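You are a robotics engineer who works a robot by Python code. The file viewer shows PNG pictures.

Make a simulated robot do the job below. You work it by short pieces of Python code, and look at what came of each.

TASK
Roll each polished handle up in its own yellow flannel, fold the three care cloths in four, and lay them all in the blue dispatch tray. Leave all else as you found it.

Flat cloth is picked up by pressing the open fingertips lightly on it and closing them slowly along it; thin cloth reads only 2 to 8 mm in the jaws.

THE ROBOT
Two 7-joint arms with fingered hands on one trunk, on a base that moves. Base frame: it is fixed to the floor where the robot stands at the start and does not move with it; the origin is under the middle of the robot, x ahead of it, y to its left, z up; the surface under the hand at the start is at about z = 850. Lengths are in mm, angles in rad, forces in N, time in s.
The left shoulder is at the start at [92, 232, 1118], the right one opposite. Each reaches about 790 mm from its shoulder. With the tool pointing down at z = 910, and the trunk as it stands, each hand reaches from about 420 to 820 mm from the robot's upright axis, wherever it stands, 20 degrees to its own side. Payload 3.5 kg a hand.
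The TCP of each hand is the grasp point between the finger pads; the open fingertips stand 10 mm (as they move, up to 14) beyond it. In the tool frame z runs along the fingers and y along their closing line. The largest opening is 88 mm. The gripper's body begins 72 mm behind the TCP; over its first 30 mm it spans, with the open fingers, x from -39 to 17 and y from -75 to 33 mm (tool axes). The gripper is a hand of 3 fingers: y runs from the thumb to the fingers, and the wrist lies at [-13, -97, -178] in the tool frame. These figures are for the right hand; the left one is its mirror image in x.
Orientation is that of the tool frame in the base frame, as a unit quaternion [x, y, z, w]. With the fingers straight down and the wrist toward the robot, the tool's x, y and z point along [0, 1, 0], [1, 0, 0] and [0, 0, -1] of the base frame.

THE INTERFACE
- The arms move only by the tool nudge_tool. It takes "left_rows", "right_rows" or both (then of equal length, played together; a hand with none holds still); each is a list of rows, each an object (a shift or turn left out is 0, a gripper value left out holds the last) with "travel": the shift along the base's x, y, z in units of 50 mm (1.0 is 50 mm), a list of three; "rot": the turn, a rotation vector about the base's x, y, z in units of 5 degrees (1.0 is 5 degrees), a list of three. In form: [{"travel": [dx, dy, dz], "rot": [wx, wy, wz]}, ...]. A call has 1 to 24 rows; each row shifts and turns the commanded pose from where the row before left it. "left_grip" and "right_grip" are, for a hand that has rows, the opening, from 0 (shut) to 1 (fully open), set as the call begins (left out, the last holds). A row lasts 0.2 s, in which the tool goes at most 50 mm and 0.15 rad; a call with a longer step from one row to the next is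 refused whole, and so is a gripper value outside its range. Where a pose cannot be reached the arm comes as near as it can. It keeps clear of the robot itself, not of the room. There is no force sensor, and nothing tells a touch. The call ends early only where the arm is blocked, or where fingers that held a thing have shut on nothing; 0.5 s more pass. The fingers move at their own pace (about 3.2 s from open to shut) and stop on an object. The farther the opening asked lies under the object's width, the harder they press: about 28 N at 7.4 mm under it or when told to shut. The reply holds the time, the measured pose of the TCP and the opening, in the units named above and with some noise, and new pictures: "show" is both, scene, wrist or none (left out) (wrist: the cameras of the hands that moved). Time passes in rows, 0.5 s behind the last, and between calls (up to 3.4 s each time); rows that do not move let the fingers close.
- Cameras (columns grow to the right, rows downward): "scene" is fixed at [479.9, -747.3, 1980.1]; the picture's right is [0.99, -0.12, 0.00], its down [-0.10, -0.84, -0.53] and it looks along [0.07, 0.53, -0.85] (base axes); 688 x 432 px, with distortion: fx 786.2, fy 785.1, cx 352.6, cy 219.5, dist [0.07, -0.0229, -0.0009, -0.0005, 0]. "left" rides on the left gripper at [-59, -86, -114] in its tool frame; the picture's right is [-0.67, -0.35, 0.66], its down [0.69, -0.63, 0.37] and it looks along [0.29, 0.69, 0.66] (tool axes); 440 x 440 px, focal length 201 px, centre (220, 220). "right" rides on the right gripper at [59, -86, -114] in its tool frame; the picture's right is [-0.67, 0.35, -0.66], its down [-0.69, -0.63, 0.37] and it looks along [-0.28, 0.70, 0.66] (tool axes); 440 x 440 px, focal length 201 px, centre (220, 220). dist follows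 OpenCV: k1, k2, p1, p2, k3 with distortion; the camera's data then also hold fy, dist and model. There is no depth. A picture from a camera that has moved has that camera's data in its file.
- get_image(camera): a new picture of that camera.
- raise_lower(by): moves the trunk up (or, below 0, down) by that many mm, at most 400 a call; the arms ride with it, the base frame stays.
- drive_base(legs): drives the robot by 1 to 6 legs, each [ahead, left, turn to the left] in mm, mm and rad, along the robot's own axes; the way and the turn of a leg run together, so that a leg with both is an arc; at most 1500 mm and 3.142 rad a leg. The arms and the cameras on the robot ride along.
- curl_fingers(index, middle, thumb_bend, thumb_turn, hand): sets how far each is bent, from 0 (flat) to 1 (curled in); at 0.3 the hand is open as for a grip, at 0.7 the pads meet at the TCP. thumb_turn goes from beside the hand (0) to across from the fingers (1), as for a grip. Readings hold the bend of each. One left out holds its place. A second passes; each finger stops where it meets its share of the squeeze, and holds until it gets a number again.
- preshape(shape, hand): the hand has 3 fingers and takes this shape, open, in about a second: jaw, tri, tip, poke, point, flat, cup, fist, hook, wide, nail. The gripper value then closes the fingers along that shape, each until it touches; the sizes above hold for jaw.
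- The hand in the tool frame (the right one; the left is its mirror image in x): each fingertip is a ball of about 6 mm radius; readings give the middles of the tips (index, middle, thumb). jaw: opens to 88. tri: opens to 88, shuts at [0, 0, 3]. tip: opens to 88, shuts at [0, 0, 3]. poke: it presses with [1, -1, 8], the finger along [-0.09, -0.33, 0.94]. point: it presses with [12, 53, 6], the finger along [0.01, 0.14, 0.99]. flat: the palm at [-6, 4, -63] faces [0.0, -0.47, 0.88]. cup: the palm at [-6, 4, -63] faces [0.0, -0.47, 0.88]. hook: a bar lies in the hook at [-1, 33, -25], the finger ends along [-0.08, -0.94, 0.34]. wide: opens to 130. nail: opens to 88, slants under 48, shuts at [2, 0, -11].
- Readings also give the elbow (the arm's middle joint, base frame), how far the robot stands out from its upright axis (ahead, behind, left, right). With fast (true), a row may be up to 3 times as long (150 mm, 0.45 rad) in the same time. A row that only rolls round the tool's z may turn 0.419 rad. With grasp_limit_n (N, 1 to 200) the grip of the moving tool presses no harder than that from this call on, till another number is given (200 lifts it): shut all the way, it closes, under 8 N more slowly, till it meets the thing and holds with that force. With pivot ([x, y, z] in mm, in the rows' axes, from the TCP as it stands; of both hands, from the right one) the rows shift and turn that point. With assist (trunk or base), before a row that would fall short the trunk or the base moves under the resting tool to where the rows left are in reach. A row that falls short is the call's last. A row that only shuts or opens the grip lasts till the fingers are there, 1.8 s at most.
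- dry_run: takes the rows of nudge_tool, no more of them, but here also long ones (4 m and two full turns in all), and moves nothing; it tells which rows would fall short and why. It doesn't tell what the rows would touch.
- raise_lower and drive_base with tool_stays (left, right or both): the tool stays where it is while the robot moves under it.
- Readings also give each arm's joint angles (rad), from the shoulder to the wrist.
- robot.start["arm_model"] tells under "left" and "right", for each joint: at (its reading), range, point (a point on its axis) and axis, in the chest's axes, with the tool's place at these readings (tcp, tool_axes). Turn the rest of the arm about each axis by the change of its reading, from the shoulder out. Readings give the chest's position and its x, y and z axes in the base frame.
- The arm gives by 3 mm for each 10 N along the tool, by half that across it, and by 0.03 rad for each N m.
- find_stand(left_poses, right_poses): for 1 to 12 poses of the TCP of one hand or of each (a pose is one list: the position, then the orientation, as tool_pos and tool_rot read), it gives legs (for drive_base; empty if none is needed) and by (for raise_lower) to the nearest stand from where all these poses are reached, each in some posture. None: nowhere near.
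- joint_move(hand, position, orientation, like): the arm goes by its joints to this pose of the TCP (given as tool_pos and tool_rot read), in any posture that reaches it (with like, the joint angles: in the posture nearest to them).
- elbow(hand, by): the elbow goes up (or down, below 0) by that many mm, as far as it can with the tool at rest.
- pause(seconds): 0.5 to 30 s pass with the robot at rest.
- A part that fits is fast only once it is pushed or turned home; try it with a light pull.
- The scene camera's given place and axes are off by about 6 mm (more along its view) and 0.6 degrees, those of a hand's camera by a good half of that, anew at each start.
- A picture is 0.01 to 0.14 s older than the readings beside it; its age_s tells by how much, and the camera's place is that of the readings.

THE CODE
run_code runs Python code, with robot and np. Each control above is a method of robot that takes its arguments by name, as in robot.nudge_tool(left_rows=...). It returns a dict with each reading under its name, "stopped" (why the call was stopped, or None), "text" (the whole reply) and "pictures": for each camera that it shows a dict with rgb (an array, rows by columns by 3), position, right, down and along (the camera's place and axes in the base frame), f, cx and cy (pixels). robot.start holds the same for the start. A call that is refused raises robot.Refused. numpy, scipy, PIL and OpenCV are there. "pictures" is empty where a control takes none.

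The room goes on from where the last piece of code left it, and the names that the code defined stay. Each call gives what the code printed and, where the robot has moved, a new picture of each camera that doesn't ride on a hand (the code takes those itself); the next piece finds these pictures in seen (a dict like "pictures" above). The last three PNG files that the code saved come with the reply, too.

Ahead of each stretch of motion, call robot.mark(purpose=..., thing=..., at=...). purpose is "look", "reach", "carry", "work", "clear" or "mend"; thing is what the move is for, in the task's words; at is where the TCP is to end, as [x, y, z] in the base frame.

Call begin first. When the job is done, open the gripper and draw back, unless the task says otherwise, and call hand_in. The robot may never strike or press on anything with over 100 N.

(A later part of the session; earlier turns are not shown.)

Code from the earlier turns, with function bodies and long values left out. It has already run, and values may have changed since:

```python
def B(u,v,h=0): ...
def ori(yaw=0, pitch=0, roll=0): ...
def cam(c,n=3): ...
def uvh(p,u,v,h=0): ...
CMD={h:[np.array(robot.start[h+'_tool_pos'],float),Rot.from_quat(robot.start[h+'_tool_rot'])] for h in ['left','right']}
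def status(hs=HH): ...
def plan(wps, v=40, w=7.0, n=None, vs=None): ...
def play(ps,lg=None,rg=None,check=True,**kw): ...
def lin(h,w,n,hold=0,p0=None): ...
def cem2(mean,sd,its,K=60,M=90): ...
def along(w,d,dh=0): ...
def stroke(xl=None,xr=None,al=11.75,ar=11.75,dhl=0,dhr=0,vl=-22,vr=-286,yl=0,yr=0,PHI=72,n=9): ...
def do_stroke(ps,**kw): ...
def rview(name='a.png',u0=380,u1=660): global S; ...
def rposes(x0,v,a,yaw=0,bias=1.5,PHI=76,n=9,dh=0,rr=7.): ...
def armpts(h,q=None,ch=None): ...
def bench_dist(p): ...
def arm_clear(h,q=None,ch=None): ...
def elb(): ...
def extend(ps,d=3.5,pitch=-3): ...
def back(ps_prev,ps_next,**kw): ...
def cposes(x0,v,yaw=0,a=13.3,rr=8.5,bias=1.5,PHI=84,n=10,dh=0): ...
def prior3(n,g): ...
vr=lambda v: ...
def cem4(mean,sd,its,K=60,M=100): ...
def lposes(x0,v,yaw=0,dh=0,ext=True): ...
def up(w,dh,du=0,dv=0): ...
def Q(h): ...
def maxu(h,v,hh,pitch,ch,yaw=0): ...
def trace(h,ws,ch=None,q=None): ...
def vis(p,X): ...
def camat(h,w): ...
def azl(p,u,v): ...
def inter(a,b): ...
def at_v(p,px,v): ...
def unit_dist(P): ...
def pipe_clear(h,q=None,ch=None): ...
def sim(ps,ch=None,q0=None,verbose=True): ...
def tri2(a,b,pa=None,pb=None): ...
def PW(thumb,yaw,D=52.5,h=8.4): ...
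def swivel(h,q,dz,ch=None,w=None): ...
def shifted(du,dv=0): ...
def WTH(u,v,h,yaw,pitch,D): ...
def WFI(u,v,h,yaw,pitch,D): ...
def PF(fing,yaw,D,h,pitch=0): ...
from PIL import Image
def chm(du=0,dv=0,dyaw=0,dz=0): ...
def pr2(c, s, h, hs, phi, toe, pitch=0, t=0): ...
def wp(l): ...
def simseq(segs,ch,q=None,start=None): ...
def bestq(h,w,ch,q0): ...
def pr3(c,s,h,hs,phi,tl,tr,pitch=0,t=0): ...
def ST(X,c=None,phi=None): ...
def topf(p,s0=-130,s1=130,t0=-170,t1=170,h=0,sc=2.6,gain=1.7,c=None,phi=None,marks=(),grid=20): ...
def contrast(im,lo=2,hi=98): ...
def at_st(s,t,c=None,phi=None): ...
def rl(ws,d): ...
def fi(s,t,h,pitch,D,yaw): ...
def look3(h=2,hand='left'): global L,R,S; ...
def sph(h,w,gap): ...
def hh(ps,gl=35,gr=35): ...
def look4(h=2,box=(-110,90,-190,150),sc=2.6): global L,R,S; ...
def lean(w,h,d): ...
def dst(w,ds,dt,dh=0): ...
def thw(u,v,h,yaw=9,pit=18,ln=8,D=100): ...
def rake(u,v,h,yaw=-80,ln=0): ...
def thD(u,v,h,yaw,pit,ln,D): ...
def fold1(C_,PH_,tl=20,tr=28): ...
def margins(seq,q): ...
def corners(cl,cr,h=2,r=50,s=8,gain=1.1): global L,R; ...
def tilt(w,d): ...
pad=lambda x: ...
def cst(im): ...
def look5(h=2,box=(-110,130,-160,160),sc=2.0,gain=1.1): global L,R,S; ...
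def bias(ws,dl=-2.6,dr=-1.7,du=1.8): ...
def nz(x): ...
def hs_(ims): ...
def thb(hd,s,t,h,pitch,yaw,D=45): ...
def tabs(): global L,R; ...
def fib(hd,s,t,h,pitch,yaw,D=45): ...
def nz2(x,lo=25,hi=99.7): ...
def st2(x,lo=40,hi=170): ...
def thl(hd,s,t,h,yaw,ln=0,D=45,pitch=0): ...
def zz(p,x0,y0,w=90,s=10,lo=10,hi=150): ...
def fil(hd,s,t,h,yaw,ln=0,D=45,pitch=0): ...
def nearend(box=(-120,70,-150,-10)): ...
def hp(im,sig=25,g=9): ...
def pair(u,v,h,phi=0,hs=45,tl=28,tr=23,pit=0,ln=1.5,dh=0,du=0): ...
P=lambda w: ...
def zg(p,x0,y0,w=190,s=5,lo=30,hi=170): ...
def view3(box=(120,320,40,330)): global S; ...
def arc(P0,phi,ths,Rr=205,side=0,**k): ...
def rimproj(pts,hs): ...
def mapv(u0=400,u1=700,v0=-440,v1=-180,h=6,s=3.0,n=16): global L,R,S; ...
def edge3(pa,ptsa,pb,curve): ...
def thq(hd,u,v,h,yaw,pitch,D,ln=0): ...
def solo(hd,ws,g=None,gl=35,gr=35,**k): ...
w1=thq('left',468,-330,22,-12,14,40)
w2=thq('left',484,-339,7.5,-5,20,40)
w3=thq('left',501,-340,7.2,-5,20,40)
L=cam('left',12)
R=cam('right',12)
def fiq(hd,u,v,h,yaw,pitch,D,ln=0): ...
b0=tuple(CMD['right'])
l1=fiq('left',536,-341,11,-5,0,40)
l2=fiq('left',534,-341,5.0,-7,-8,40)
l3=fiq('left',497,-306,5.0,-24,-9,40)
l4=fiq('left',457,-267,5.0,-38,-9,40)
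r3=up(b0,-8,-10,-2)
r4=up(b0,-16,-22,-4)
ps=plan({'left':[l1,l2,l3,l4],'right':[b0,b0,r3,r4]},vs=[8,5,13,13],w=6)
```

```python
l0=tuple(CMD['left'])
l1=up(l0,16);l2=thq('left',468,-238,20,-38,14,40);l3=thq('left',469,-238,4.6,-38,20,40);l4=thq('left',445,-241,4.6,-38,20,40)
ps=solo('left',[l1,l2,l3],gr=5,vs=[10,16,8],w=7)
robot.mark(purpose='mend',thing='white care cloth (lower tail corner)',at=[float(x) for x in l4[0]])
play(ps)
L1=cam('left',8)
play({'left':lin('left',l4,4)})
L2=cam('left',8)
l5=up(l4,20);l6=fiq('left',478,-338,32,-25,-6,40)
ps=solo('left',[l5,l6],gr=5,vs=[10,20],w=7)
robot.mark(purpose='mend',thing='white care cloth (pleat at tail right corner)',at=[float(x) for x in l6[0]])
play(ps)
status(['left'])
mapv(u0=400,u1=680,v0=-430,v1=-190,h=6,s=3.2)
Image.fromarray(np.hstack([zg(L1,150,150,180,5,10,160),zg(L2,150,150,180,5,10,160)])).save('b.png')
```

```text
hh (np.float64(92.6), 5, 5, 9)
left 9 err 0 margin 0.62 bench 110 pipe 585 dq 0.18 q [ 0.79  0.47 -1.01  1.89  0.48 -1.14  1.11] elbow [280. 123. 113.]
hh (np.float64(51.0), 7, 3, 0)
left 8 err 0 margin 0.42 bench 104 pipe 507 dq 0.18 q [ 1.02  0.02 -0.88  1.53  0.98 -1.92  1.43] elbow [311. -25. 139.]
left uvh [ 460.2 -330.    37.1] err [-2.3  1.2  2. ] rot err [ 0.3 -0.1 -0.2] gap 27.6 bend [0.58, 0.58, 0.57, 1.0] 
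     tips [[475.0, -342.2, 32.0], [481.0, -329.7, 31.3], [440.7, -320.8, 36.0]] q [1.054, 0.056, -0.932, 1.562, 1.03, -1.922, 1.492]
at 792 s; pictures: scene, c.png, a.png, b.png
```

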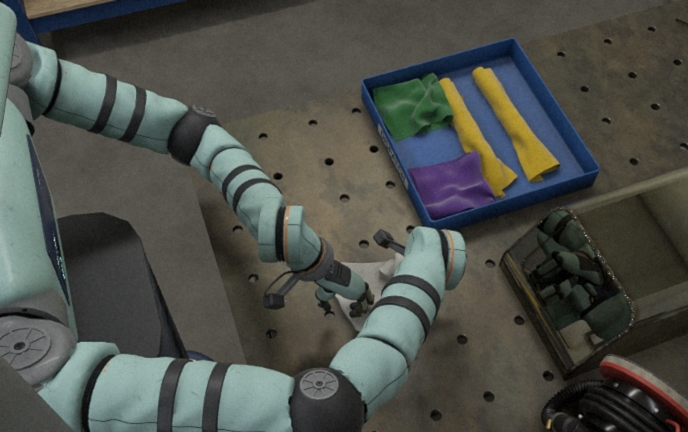

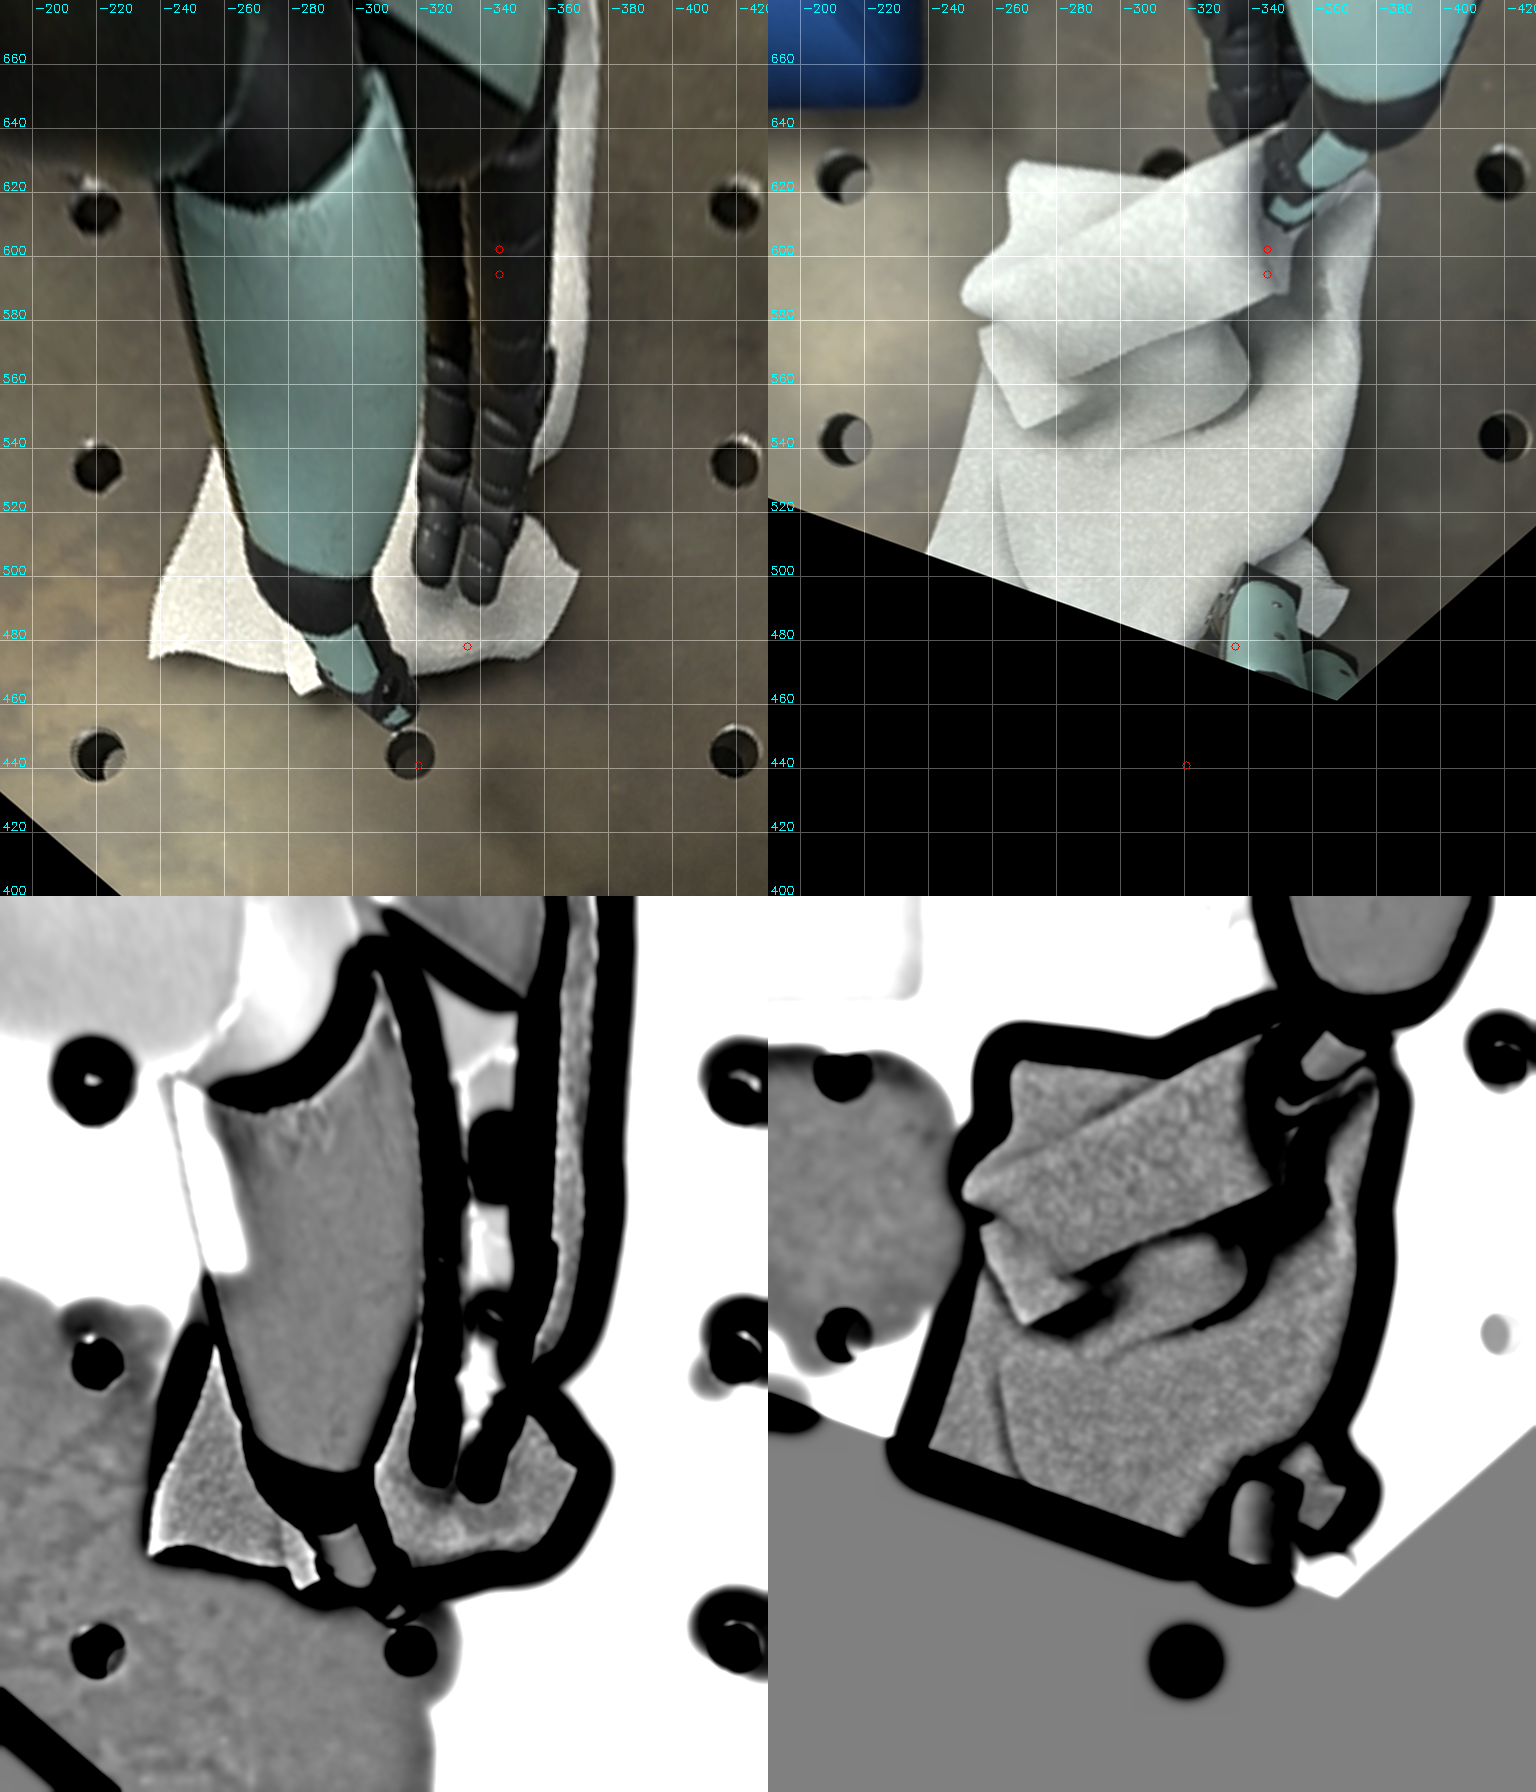

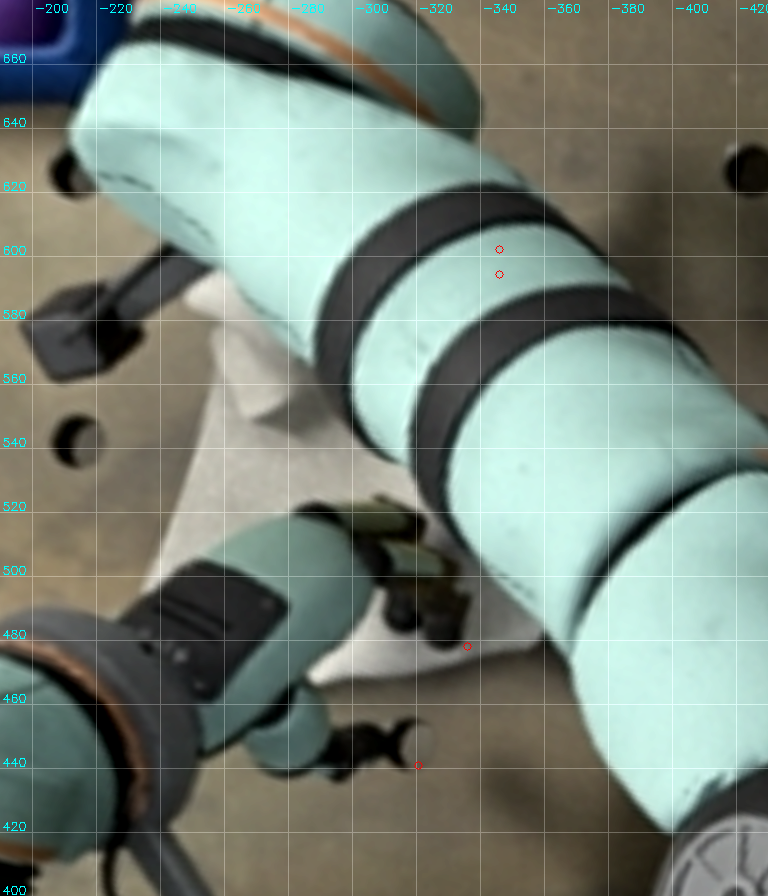

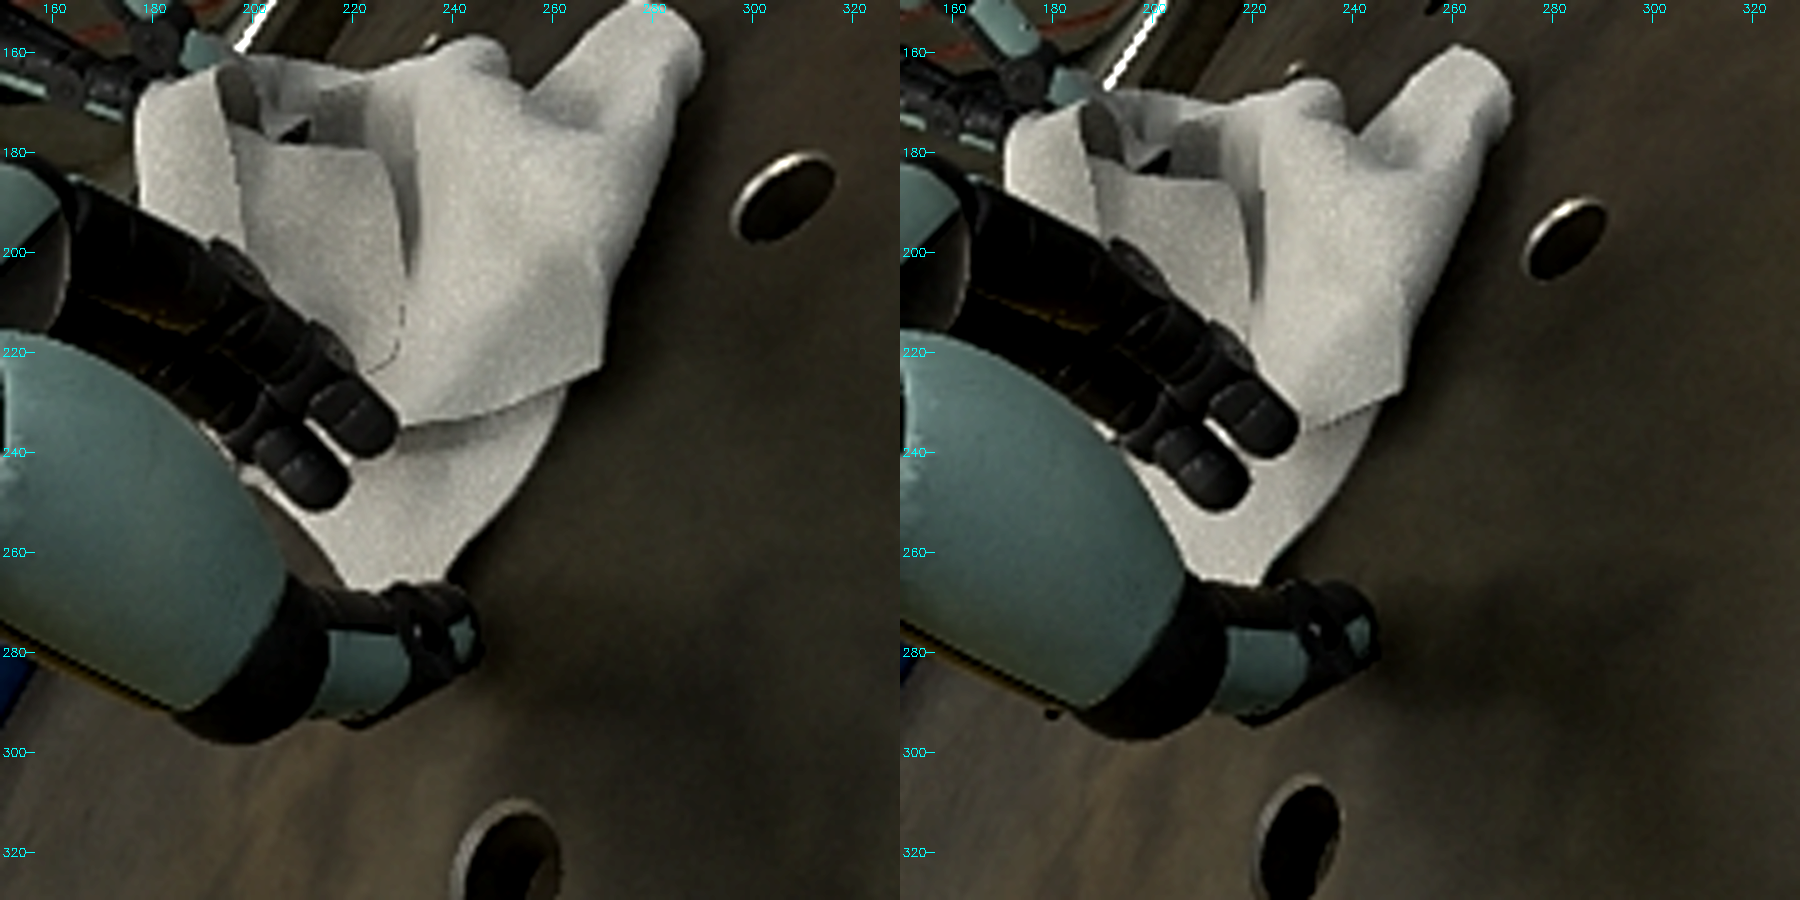

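```python
b0=tuple(CMD['right'])
l1=fiq('left',488,-349,20,-22,-8,40);l2=fiq('left',486,-349,5.2,-20,-9,40);l3=fiq('left',462,-352,5.2,-16,-9,40);l4=fiq('left',436,-352,5.2,-12,-9,40)
r3=up(b0,-10,-10,-2);r4=up(b0,-26,-28,-4)
ps=plan({'left':[l1,l2,l3,l4],'right':[b0,b0,r3,r4]},vs=[10,7,12,12],w=6)
print(hh(ps,27,5));sim(ps)
robot.mark(purpose='mend',thing='white care cloth (draw out the tail right corner)',at=[float(x) for x in l4[0]])
play(ps)
status()
mapv(u0=390,u1=670,v0=-430,v1=-190,h=6,s=3.2)
```

```text
(np.float64(42.5), 1, 3, 0)
left 10 err 0 margin 0.36 bench 143 pipe 476 dq 0.09 q [ 1.05 -0.04 -1.04  1.5   1.05 -2.06  1.87] elbow [308. -45. 143.]
right 10 err 0 margin 0.96 bench 221 pipe 210 dq 0.04 q [ 1.46  0.92 -1.56  1.5   1.69 -0.92  0.84] elbow [ 345. -590.  321.]
left uvh [ 418.  -348.3   13.6] err [-1.4  1.1  4.3] rot err [ 0.  -0.5  0. ] gap 27.4 bend [0.58, 0.57, 0.58, 1.0] 
     tips [[435.0, -356.8, 7.7], [439.0, -343.1, 8.2], [396.9, -343.8, 13.4]] q [1.082, -0.012, -1.073, 1.539, 1.093, -2.075, 1.93]
right uvh [ 573.2 -348.2   30.1] err [-1.8 -0.2  1.6] rot err [ 0.4  0.1 -0.2] gap 0.0 bend [0.7, 0.72, 0.69, 1.0] 
     tips [[571.5, -342.4, 28.2], [575.0, -357.8, 26.5], [565.4, -350.0, 29.0]] q [1.534, 0.934, -1.662, 1.532, 1.719, -0.85, 0.85]
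at 795 s; pictures: scene, c.png, a.png, b.png
```

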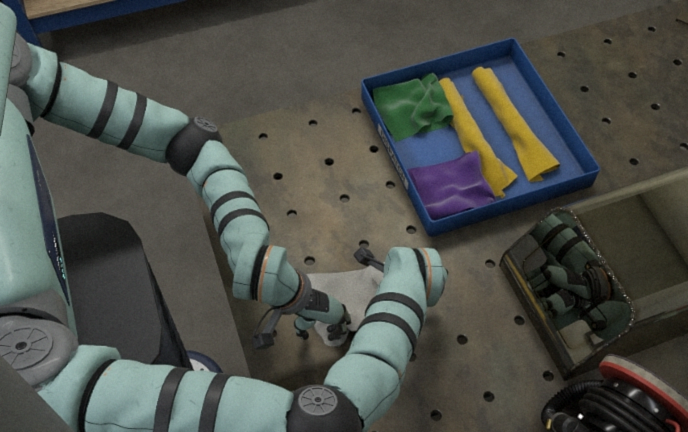

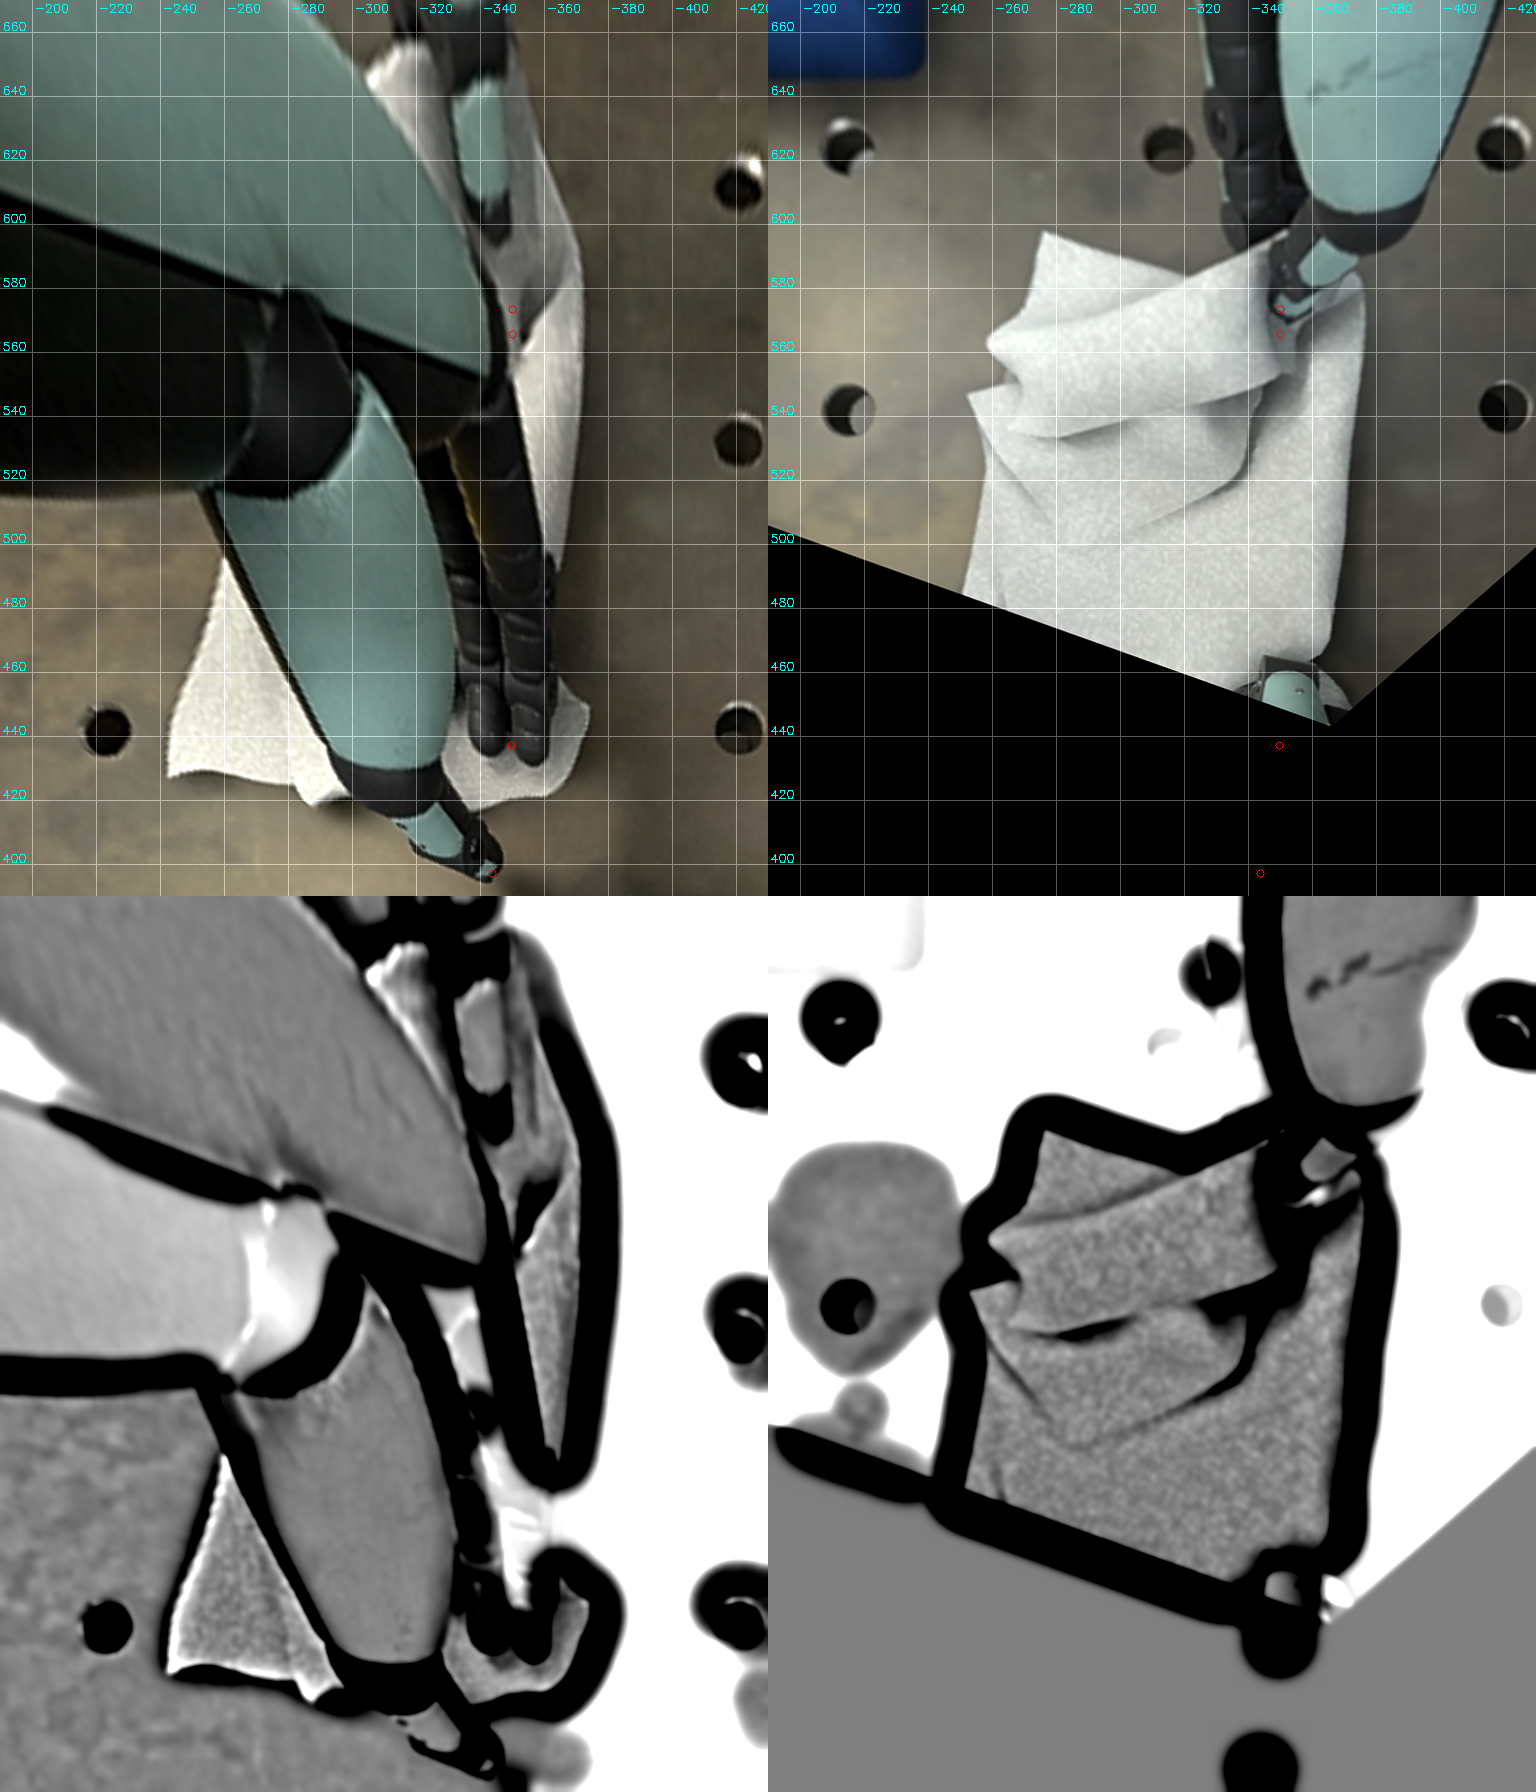

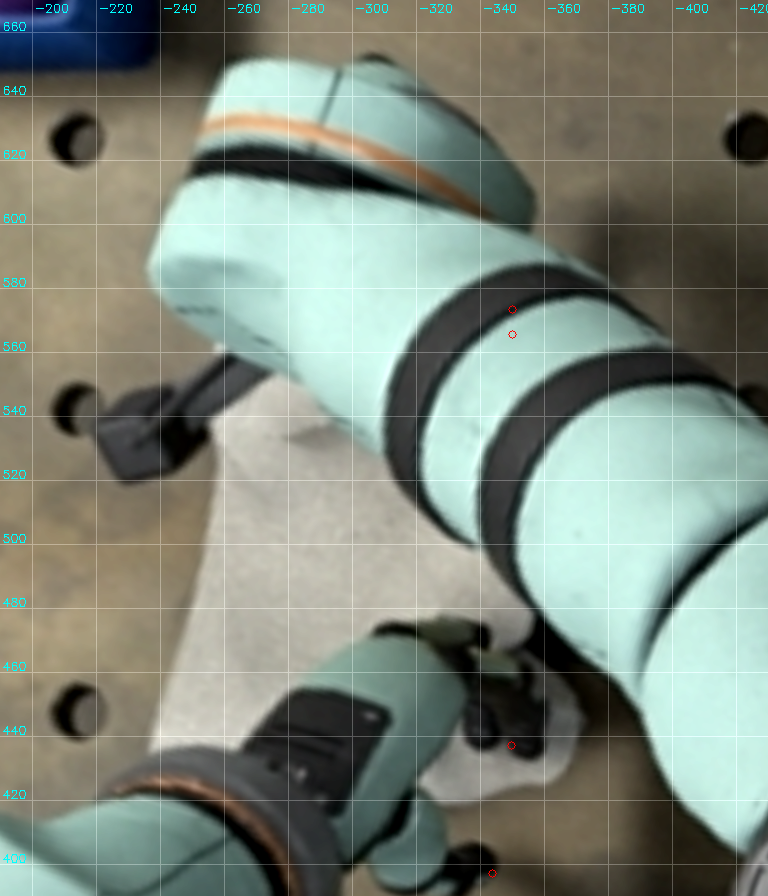

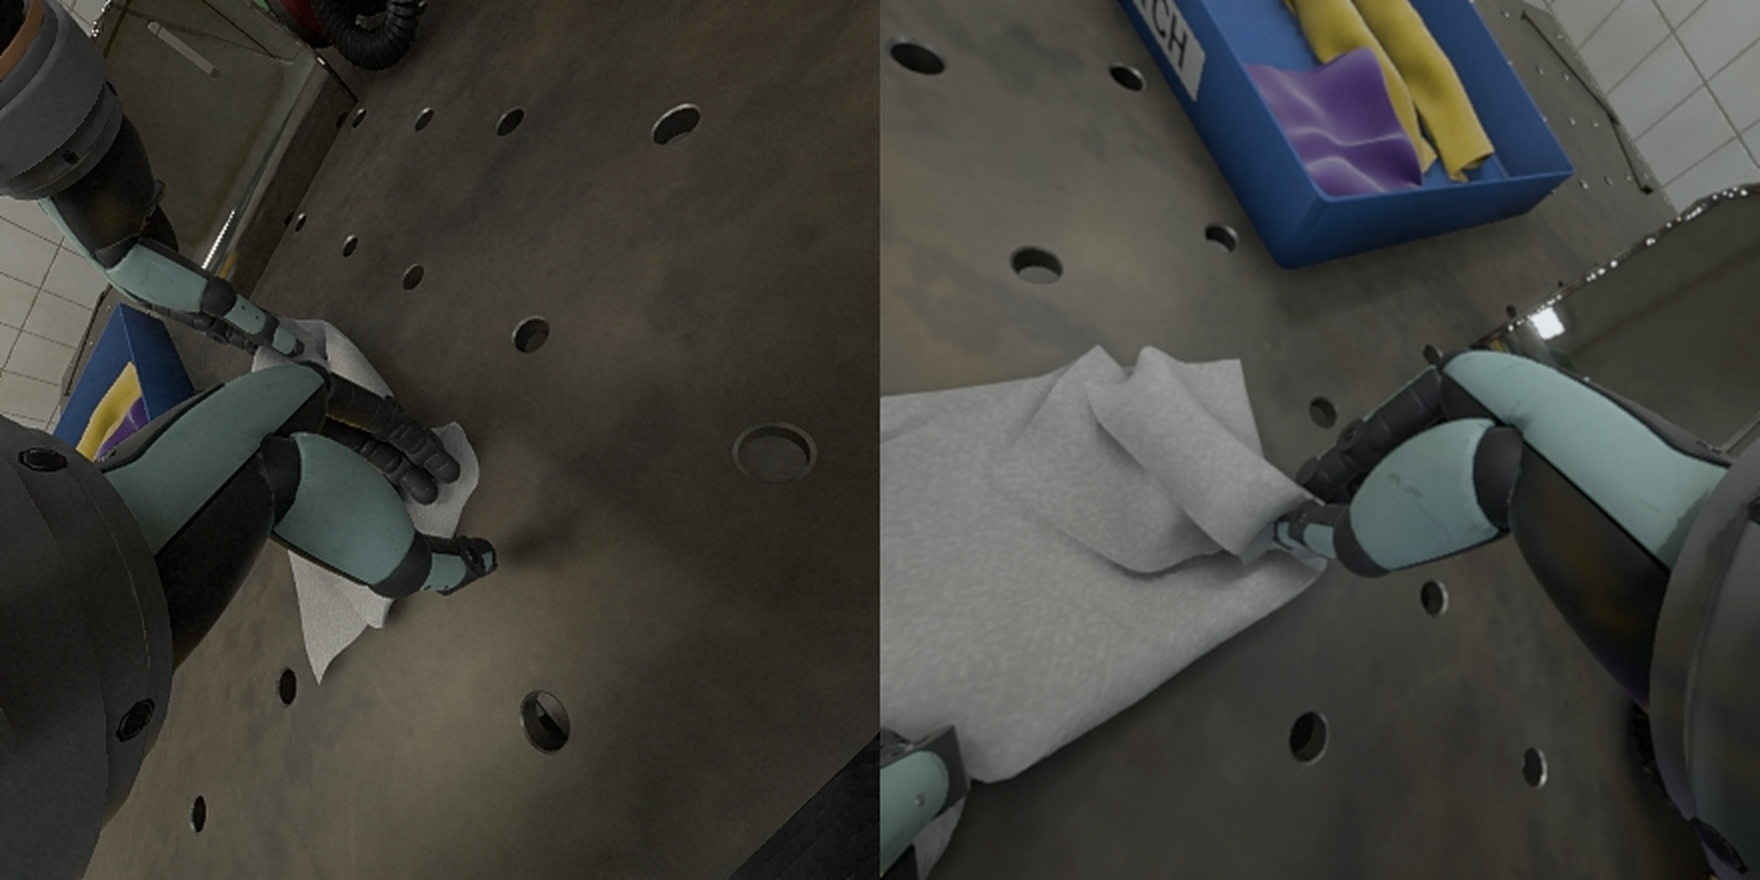

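```python
l0=tuple(CMD['left'])
l1=up(l0,22);l2=thq('left',440,-250,30,-78,0,55)
ps=solo('left',[l1,l2],gr=5,vs=[10,18],w=7)
robot.mark(purpose='mend',thing='white care cloth (tail corners)',at=[float(x) for x in l2[0]])
play(ps,42,None)
status(['left'])
mapv(u0=390,u1=670,v0=-430,v1=-190,h=6,s=3.2)
```

```text
hh (np.float64(43.3), 8, 2, 0)
left 15 err 0 margin 0.39 bench 154 pipe 474 dq 0.21 q [ 1.09  0.44 -1.04  1.68  1.45 -1.26  0.29] elbow [342.  88. 180.]
left uvh [ 446.1 -276.    32.1] err [-1.8  2.3  2.5] rot err [-0.  -0.3 -0.1] gap 41.6 bend [0.51, 0.51, 0.51, 1.0] 
     tips [[447.3, -304.1, 28.5], [460.3, -299.8, 28.4], [440.8, -249.2, 29.3]] q [1.037, 0.414, -0.963, 1.716, 1.429, -1.347, 0.3]
at 798 s; pictures: scene, c.png, a.png, b.png
```

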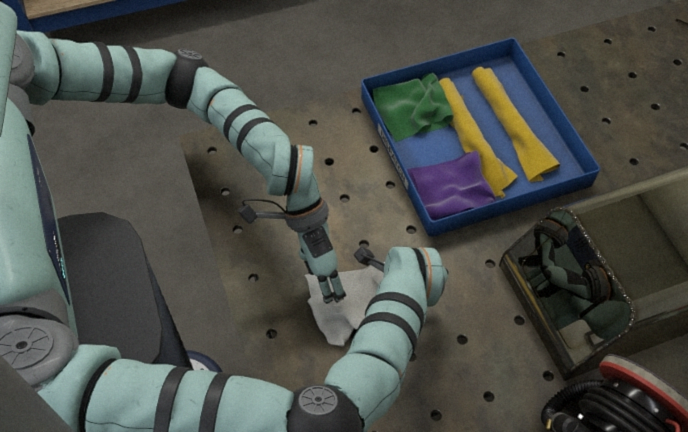

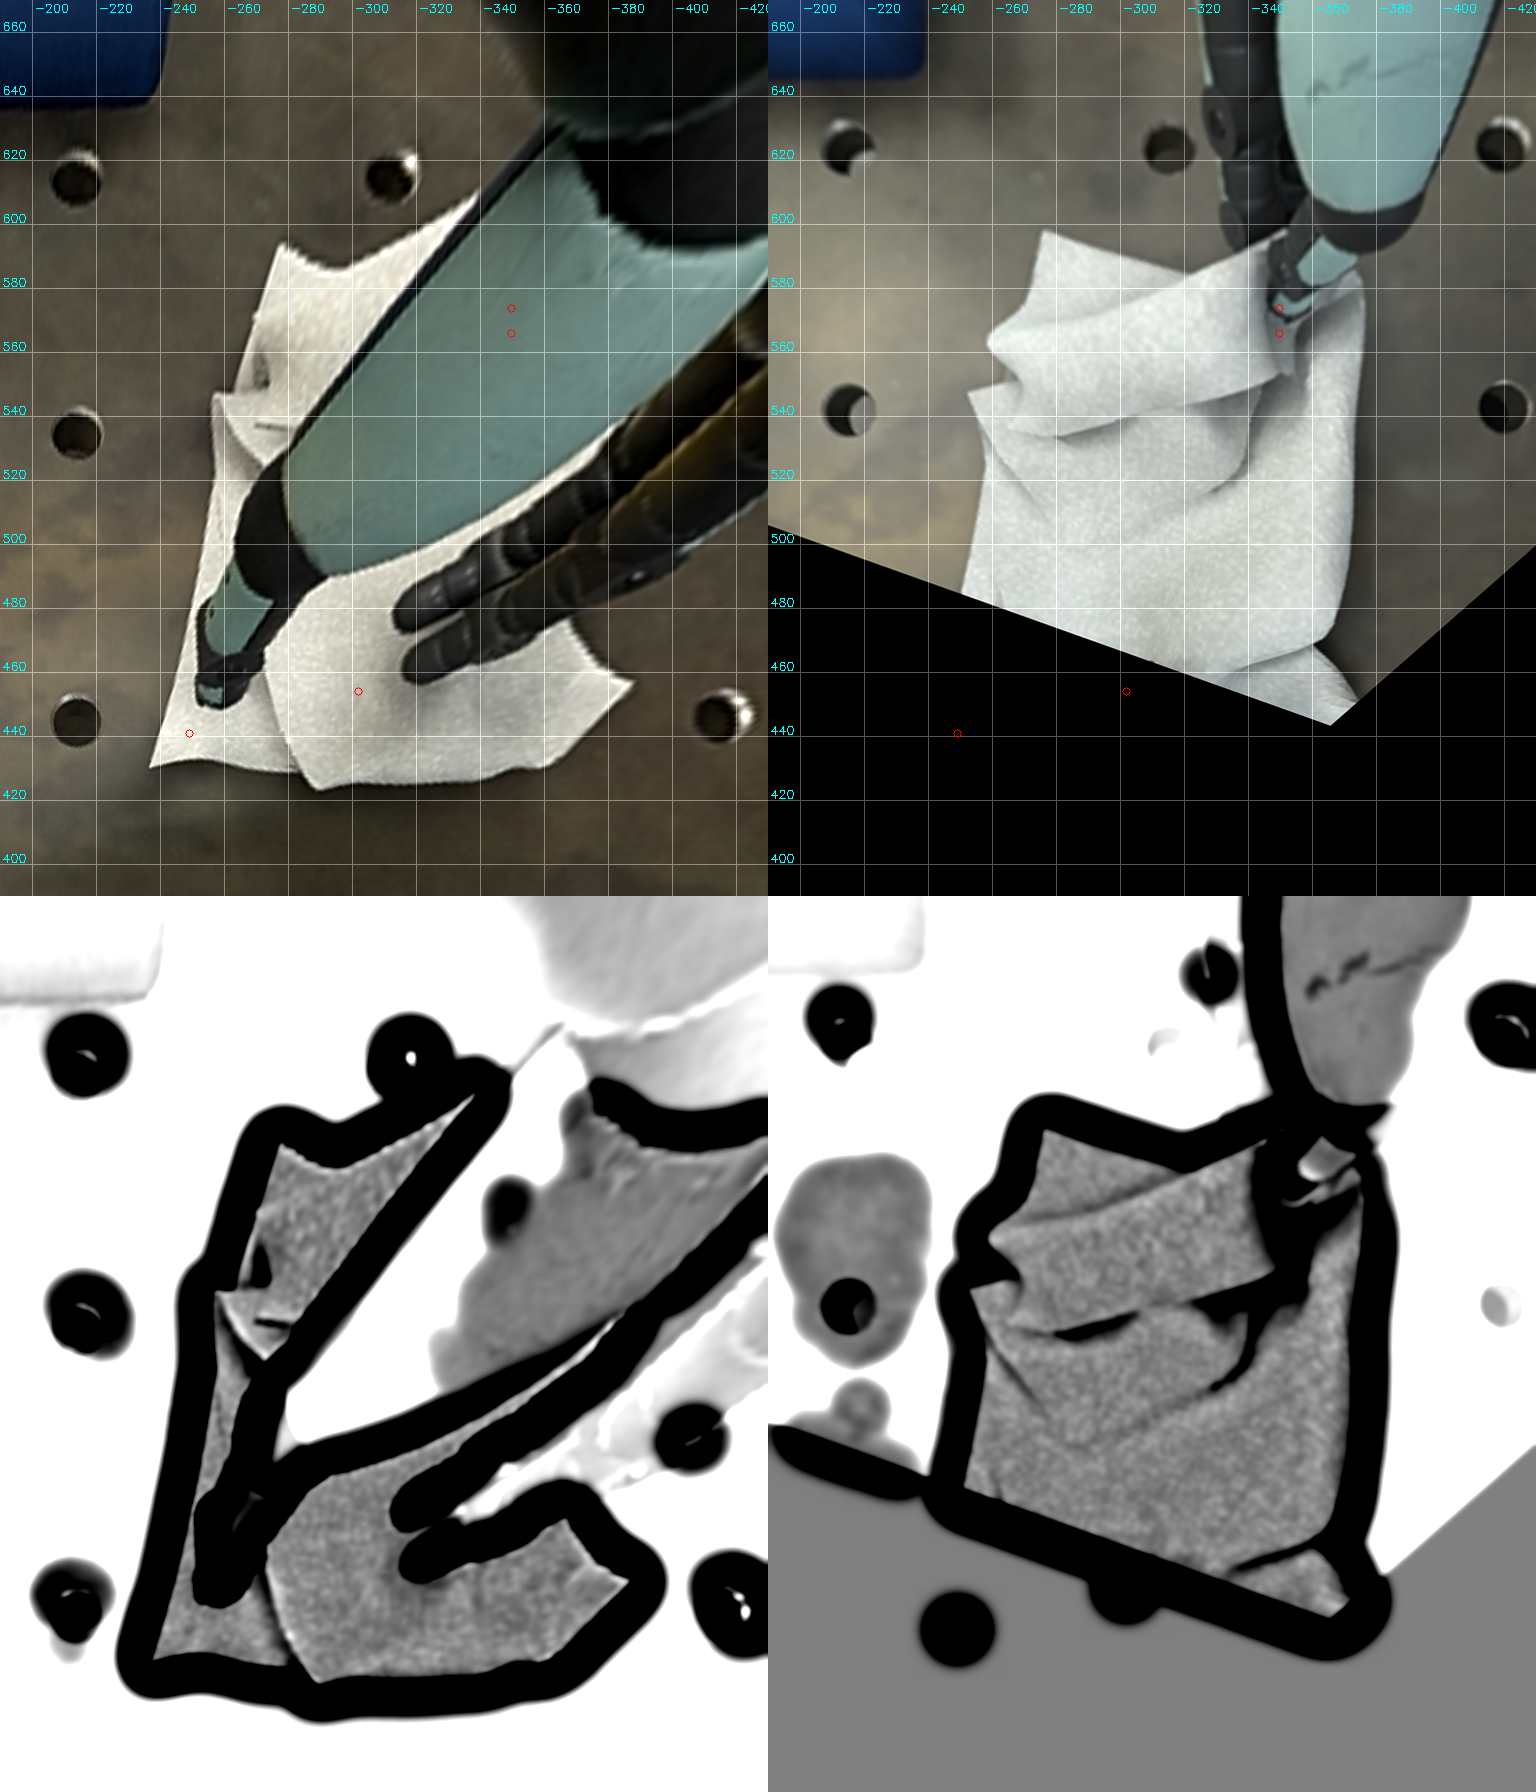

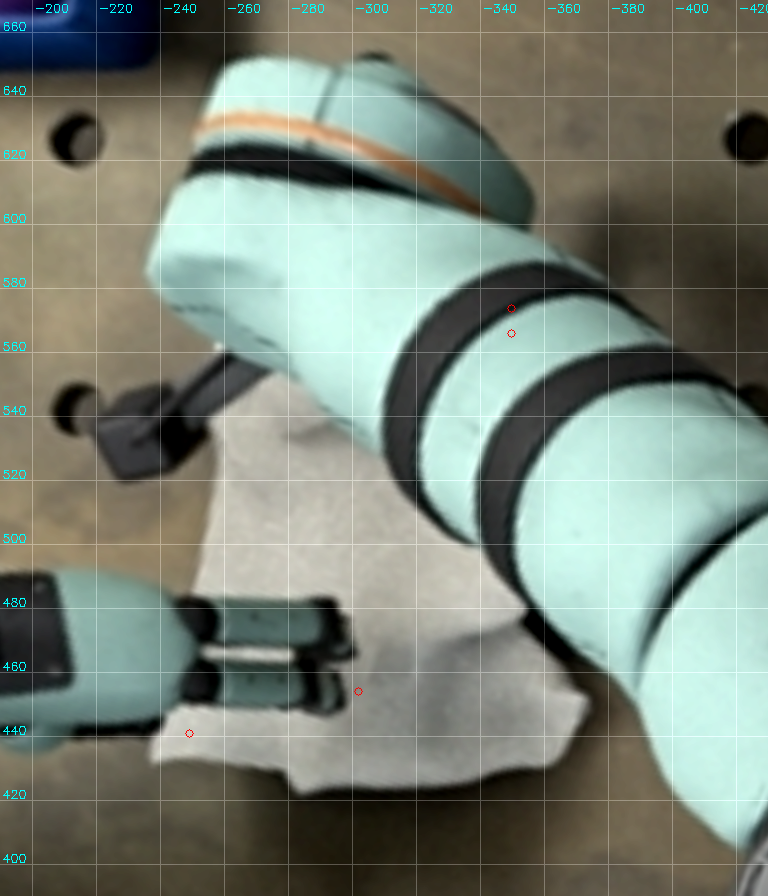

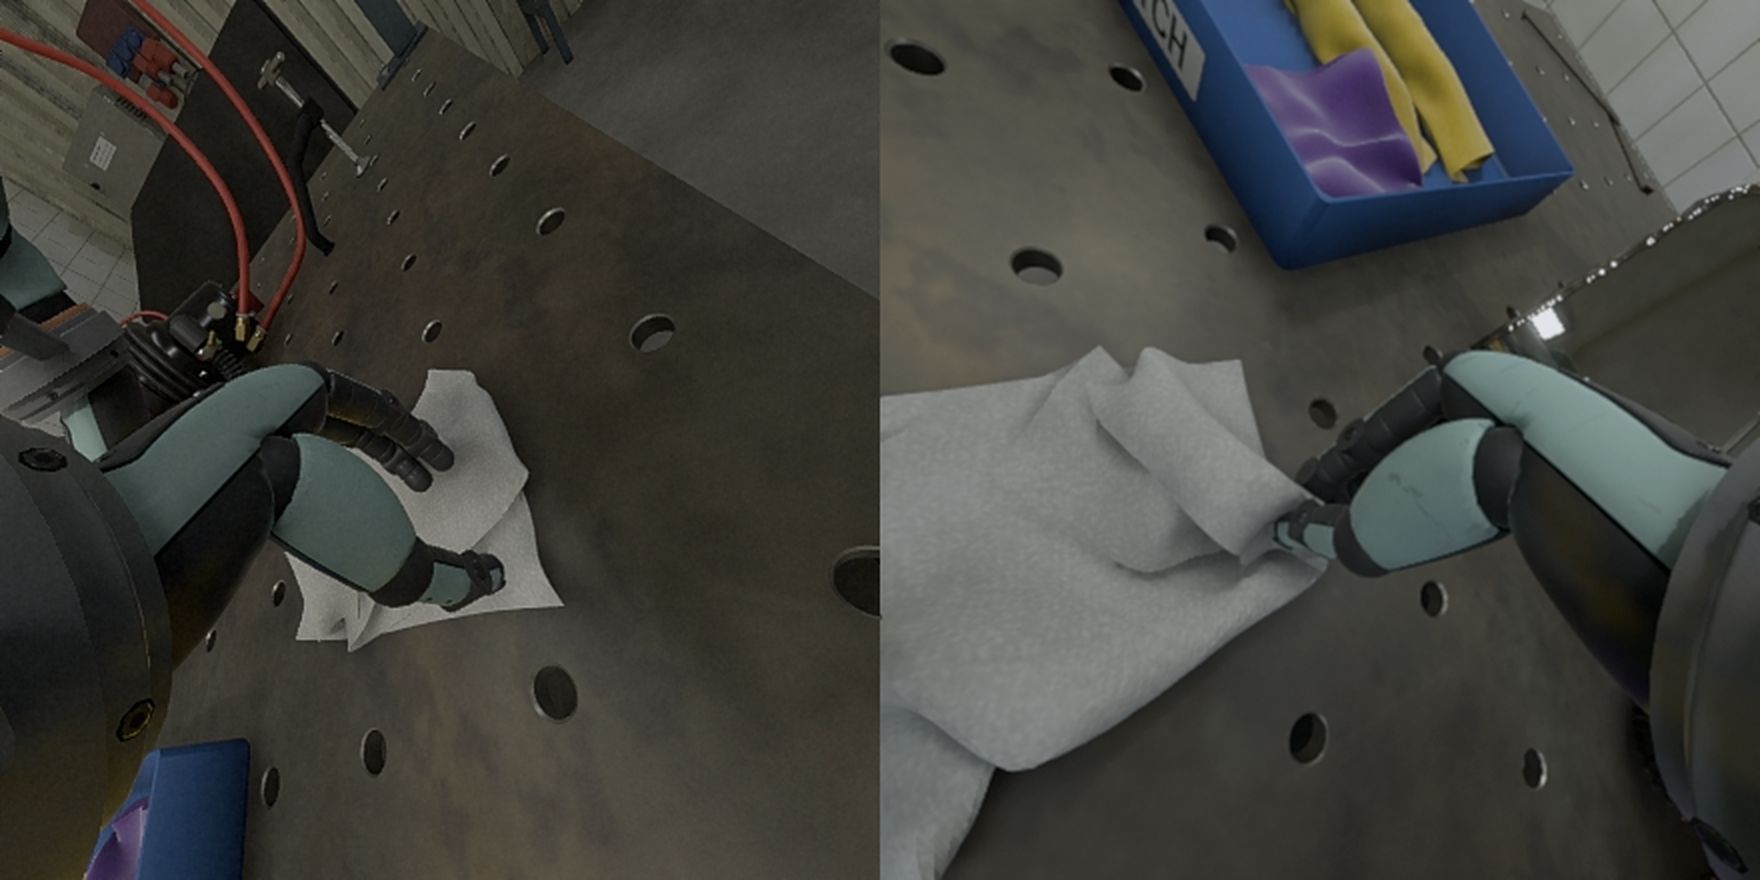

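```python
l1=fiq('left',443,-304,18,-86,-14,55);l2=fiq('left',442,-303,9.3,-88,-16,55);l3=fiq('left',443,-262,9.3,-86,-16,55)
ps=solo('left',[l1,l2],gr=5,vs=[10,6],w=7)
robot.mark(purpose='mend',thing='white care cloth (brush upper tail corner onto the lower)',at=[float(x) for x in l3[0]])
ps['left']+=lin('left',l3,5,p0=l2)
play(ps)
status(['left'])
mapv(u0=390,u1=670,v0=-430,v1=-190,h=6,s=3.2)
```

```text
hh (np.float64(32.3), 4, 3, 0)
left 5 err 0 margin 0.70 bench 175 pipe 557 dq 0.09 q [ 1.22  0.29 -1.09  1.48  1.65 -1.56  0.23] elbow [358.  36. 201.]
left uvh [ 441.6 -236.4   19.5] err [-1.8  1.6  1.8] rot err [ 0.  -0.2 -0.3] gap 41.8 bend [0.51, 0.51, 0.51, 1.0] 
     tips [[438.6, -262.3, 8.4], [452.1, -259.9, 8.7], [440.2, -209.4, 24.3]] q [1.173, 0.433, -1.079, 1.642, 1.655, -1.573, 0.281]
at 801 s; pictures: scene, c.png, a.png, b.png
```

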